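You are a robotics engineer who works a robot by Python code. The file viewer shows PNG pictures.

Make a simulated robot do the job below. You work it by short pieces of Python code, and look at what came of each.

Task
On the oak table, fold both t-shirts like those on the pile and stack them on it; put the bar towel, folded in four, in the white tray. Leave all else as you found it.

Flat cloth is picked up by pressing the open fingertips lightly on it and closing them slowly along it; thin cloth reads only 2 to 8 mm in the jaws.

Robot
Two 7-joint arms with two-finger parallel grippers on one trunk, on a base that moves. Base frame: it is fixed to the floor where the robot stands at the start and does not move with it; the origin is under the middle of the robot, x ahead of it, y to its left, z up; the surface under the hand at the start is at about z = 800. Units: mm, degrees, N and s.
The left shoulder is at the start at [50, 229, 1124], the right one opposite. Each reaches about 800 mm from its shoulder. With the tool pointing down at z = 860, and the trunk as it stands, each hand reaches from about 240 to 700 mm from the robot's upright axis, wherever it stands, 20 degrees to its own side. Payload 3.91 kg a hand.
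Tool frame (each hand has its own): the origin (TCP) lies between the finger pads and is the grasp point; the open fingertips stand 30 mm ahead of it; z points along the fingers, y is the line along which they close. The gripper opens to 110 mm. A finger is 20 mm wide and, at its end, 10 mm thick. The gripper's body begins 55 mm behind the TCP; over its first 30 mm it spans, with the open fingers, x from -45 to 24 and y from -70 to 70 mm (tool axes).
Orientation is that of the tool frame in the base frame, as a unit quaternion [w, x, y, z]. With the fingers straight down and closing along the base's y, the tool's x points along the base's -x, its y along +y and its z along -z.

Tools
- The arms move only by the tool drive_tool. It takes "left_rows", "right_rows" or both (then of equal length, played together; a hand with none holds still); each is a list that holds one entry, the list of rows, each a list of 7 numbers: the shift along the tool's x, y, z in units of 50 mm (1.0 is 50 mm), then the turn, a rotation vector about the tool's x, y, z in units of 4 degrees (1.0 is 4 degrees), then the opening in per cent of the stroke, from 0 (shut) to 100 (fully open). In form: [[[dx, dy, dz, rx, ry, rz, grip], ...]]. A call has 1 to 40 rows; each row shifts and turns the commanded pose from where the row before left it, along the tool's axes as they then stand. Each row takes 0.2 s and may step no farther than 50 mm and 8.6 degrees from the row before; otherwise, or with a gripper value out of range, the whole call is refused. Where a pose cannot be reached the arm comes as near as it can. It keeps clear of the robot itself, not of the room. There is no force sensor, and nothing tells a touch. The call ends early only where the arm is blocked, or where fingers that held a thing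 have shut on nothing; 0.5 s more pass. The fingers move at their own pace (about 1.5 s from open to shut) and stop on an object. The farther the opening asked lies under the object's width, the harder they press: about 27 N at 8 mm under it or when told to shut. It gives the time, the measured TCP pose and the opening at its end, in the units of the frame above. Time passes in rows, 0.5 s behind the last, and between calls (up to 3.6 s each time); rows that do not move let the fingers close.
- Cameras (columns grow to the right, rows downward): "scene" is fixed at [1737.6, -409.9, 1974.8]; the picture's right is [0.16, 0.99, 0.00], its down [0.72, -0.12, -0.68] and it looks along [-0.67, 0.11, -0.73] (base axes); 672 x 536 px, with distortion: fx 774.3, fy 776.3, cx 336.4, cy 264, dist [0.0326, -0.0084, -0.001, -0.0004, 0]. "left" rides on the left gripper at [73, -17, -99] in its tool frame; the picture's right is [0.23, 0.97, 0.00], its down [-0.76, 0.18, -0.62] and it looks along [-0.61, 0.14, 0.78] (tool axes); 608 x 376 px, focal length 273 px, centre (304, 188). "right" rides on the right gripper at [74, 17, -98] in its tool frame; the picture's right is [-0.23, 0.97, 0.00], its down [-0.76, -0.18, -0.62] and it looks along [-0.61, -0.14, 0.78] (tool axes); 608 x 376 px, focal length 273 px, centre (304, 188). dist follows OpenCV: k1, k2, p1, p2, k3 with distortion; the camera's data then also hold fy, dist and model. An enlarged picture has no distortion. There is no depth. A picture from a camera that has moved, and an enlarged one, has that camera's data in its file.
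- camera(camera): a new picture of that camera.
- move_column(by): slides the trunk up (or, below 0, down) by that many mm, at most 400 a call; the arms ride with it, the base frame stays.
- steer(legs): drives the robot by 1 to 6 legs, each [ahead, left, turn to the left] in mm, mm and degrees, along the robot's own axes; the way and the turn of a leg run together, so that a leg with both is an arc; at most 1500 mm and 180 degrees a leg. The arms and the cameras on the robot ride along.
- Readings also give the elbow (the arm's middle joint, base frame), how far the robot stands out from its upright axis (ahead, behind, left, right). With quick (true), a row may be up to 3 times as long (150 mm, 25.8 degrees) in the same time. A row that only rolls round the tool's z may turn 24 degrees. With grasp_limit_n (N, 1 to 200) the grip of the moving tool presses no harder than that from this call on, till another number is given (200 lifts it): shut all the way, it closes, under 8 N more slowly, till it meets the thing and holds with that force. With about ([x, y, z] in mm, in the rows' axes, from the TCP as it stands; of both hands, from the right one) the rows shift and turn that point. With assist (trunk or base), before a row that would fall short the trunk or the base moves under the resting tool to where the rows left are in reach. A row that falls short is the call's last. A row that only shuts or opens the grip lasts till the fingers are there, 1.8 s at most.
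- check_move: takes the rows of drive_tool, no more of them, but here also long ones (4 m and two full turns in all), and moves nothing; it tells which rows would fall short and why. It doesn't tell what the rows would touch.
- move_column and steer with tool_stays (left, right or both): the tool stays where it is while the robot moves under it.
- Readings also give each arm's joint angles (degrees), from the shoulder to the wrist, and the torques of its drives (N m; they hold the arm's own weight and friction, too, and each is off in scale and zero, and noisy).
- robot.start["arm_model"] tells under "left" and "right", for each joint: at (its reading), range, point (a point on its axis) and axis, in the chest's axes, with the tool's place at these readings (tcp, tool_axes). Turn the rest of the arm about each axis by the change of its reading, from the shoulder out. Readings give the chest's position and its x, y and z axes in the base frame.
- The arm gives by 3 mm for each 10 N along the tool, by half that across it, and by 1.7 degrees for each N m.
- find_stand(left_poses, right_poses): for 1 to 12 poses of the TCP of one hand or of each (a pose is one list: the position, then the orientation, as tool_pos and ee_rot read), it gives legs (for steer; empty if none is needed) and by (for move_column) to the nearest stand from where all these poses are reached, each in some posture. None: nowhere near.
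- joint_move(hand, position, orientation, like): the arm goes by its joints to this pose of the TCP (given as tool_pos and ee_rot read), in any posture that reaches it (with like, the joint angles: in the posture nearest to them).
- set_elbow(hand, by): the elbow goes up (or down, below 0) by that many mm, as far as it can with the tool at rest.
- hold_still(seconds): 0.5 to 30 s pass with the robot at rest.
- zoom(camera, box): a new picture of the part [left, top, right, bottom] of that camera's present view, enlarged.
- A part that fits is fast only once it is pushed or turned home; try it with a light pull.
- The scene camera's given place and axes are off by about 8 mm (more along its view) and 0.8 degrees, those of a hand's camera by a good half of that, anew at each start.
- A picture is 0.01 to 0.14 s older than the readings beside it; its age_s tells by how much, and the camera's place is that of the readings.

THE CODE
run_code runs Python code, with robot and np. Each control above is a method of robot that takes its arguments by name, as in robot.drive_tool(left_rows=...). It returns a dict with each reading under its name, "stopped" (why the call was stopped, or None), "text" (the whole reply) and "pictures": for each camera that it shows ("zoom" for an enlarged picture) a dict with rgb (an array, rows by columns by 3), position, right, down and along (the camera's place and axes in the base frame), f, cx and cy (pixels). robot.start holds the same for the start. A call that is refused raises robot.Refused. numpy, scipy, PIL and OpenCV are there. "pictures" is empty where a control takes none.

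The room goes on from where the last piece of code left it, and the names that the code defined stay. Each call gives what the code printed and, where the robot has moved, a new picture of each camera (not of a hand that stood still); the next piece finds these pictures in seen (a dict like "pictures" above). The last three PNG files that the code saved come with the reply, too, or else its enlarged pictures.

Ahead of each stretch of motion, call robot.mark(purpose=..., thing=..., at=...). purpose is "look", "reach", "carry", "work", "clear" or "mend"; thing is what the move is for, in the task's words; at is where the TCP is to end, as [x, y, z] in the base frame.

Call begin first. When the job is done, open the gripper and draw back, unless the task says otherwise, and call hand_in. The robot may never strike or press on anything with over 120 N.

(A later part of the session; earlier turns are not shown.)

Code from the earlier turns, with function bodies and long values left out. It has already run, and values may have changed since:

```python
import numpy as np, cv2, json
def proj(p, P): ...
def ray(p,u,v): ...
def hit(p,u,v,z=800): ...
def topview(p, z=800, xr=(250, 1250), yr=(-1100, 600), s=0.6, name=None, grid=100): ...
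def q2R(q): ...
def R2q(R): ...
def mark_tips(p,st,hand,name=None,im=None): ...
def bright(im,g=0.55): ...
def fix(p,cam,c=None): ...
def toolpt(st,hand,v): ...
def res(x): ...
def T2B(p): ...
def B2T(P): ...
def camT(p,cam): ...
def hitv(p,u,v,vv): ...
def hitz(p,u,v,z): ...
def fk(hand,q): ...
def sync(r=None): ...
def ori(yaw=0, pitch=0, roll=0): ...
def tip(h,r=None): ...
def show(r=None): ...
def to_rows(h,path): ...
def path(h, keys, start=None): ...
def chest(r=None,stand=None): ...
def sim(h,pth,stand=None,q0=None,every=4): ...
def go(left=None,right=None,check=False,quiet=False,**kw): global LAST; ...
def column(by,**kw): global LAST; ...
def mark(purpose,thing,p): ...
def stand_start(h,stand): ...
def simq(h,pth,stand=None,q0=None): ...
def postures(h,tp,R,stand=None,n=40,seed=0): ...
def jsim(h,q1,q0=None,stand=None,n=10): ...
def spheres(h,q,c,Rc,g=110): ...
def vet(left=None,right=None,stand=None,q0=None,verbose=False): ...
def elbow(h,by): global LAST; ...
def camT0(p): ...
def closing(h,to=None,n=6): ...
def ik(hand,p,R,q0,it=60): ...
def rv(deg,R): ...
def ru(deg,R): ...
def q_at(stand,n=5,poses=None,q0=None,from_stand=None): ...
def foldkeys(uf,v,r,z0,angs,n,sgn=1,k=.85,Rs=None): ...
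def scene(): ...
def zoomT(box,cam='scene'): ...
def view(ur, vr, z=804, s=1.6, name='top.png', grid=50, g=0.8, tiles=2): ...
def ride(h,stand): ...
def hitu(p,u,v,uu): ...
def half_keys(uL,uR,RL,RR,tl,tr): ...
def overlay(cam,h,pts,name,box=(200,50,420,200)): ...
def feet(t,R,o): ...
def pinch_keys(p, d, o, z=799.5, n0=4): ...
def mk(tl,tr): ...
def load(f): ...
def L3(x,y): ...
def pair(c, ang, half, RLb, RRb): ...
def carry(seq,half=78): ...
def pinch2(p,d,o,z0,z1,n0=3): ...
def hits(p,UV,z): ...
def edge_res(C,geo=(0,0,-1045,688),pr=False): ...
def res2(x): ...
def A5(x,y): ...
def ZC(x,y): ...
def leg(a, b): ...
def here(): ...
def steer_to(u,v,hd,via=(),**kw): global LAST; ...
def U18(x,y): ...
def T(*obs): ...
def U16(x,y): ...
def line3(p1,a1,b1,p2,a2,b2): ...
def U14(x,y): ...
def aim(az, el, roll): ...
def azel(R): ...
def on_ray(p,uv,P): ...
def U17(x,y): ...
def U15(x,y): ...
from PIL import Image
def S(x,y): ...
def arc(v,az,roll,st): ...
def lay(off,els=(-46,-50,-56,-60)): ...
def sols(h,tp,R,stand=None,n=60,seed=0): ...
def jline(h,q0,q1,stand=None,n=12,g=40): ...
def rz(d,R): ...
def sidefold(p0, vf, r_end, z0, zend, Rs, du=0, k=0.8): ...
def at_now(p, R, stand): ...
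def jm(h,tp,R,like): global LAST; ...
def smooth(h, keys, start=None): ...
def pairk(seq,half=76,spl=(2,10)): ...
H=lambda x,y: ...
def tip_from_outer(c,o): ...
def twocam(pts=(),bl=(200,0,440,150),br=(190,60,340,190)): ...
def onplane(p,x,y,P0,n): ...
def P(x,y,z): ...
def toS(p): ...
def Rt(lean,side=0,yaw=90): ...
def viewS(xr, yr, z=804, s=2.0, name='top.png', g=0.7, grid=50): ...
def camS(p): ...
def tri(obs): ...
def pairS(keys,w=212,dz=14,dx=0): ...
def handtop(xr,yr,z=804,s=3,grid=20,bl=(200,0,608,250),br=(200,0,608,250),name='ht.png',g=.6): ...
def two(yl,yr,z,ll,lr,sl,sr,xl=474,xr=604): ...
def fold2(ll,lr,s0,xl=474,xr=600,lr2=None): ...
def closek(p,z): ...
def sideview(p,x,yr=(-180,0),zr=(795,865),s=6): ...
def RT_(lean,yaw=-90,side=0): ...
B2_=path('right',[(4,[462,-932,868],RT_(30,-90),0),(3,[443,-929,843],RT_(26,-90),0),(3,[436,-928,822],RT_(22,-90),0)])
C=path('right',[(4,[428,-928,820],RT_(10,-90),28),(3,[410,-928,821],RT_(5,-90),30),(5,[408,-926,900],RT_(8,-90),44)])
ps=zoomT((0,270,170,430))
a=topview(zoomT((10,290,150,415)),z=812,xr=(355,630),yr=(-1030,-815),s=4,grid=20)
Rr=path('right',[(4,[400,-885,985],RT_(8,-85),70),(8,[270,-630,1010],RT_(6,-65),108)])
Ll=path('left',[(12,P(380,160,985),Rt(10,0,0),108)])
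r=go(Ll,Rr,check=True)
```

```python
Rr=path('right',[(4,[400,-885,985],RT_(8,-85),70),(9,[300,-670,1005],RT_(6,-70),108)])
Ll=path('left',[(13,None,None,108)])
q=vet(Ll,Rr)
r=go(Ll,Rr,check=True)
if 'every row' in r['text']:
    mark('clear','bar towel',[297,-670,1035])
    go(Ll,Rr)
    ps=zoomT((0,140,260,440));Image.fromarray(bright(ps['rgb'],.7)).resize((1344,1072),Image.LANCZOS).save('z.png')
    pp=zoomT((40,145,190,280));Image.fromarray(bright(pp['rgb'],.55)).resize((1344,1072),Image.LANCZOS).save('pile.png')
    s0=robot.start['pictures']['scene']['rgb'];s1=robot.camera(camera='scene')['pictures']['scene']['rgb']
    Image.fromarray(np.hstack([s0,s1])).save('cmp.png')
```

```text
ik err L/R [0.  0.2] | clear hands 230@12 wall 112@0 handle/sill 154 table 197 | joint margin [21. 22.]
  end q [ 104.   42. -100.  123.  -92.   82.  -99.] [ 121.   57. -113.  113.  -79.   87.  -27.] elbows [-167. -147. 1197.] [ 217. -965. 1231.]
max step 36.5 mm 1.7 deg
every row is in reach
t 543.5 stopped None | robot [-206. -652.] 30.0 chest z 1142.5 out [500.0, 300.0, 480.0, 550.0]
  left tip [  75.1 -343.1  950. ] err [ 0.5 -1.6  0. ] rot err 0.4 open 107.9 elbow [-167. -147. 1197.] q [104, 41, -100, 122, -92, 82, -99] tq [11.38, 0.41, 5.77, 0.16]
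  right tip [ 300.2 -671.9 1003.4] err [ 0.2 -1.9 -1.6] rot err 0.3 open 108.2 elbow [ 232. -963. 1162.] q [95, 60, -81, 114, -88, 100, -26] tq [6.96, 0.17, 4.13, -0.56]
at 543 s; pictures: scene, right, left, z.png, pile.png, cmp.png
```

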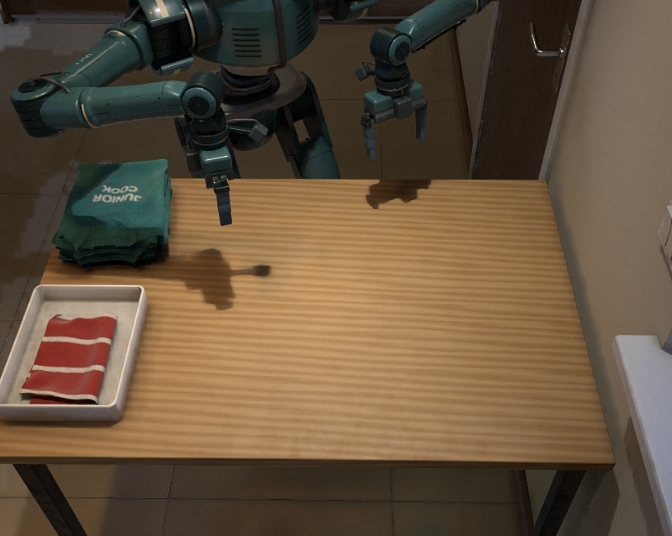

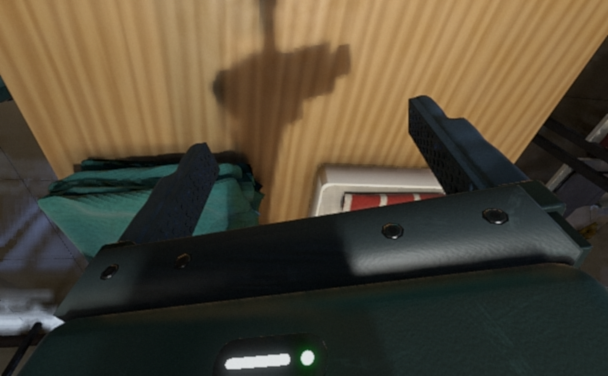

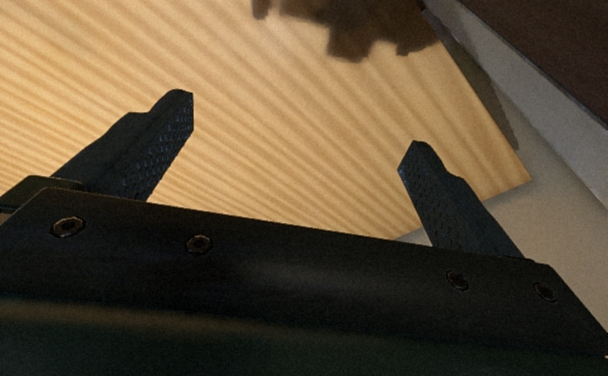

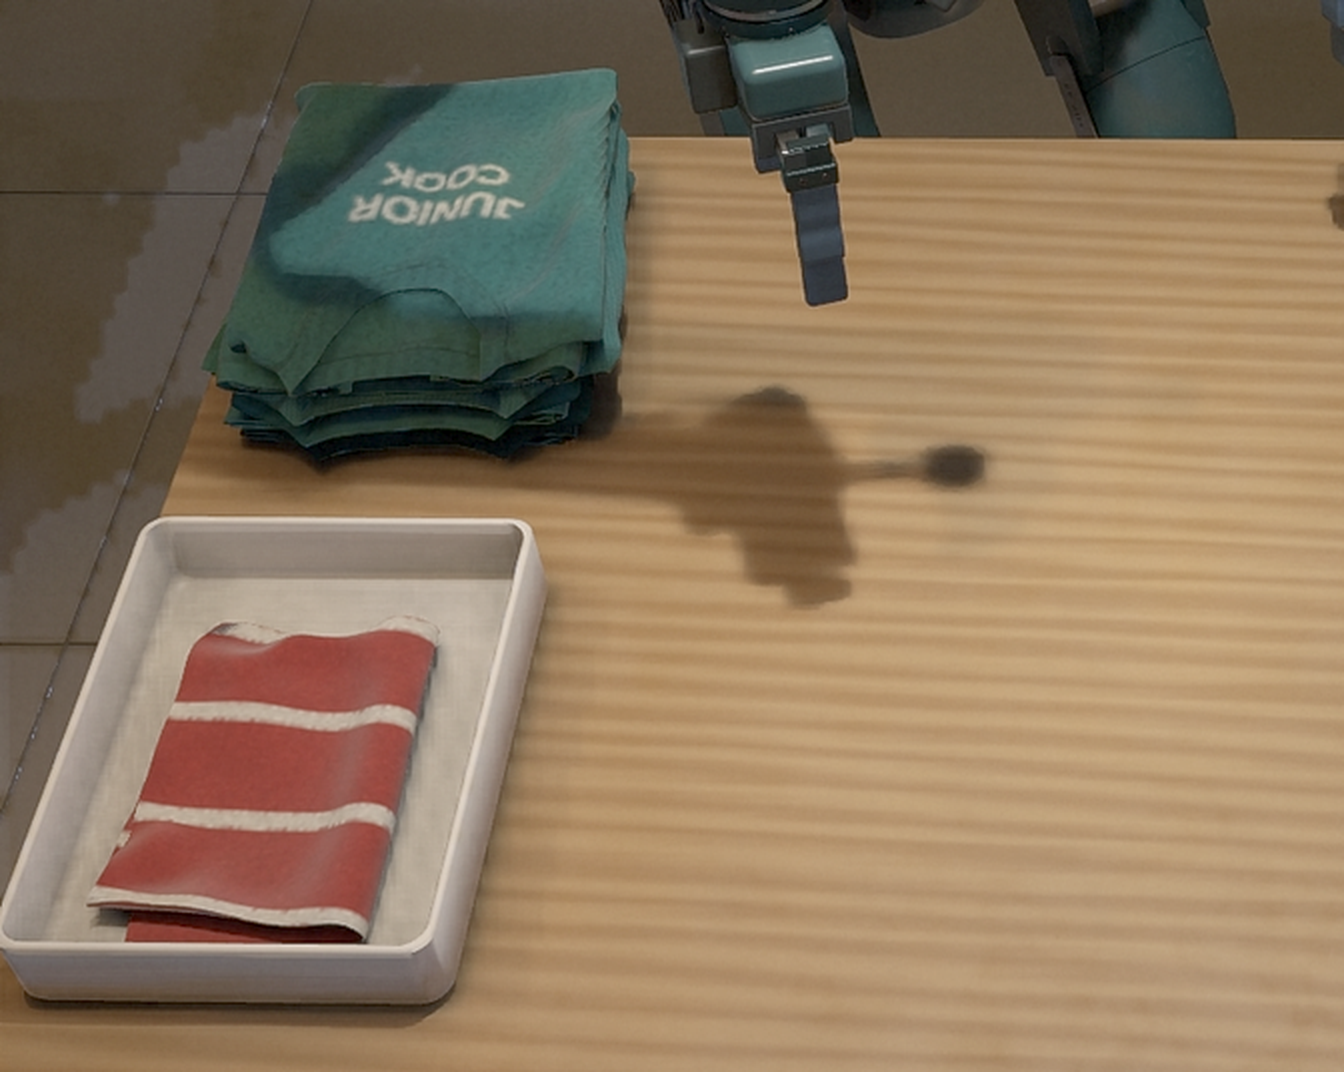

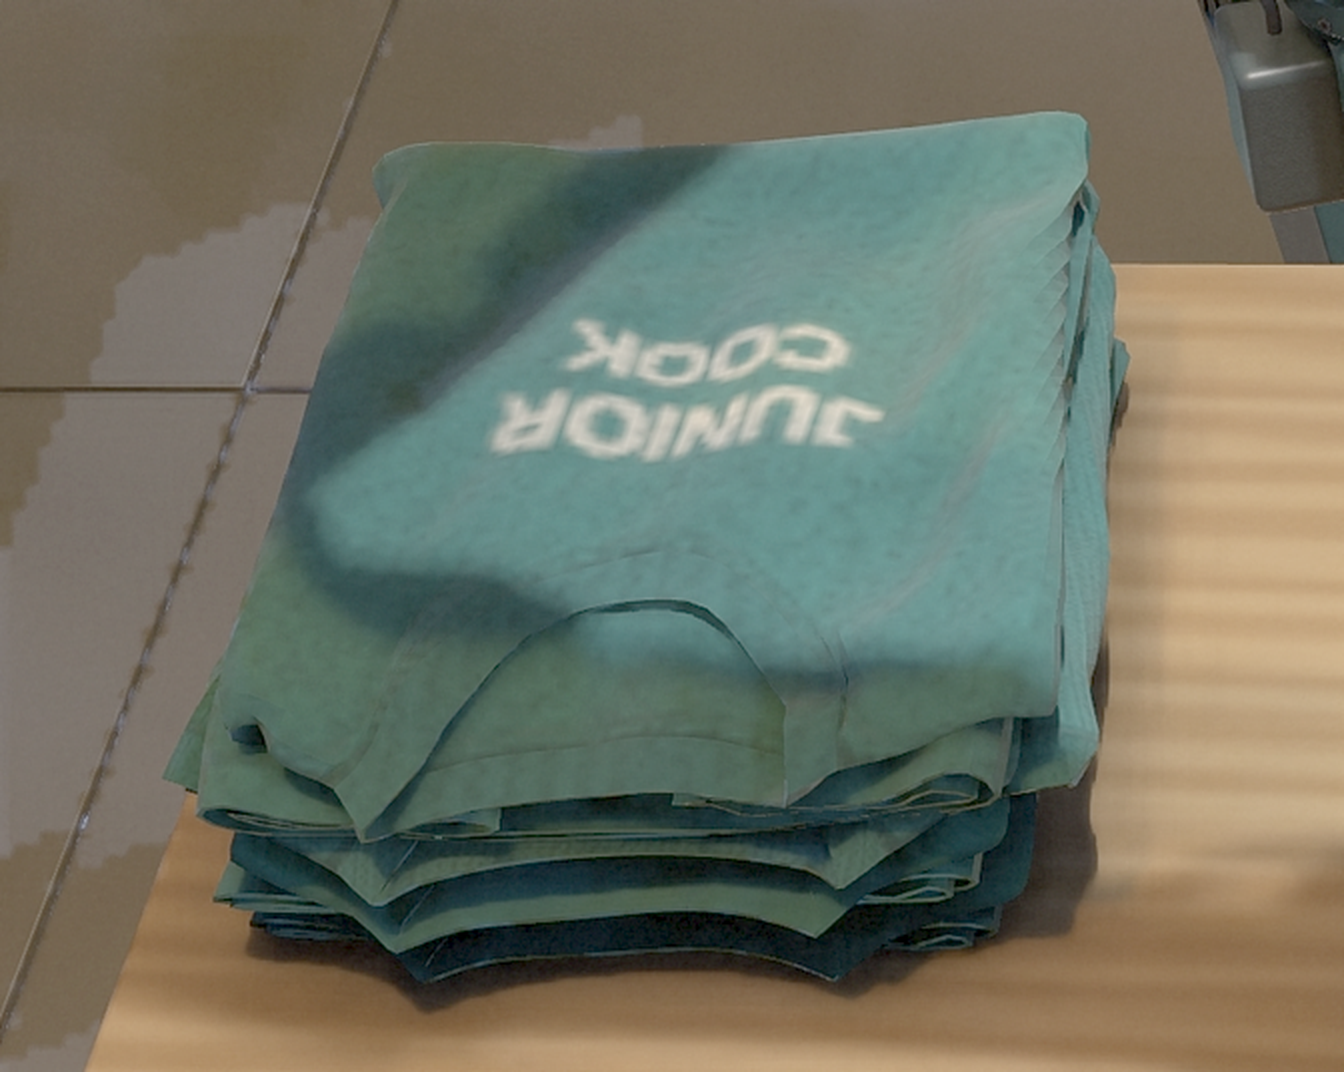

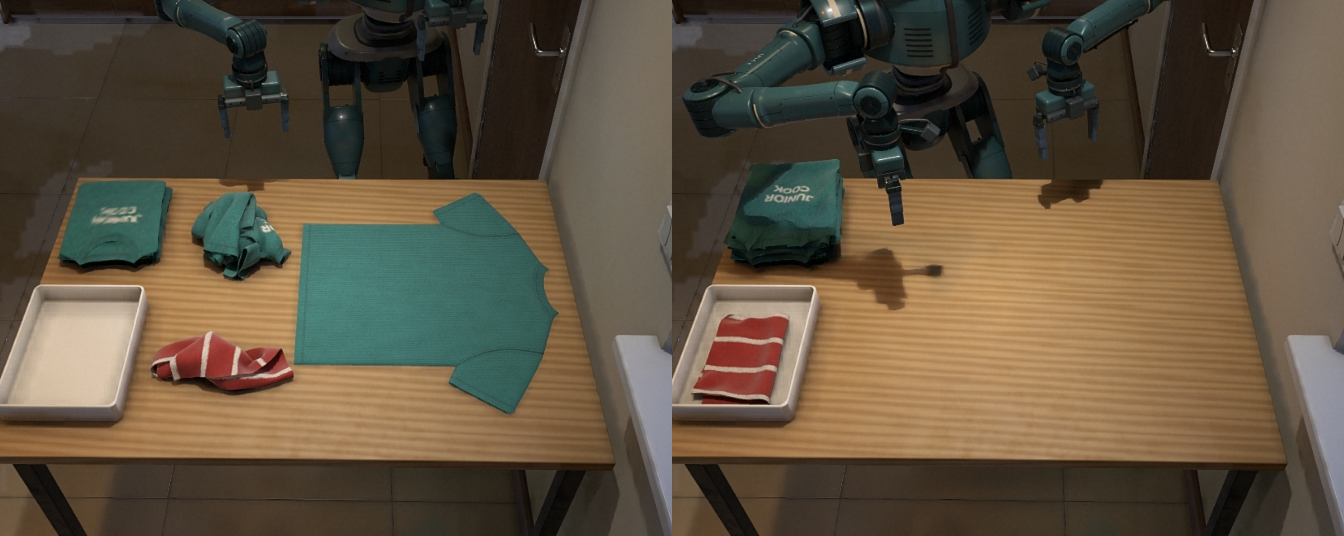

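Request:
hand_in()

```text
Handed in.
```

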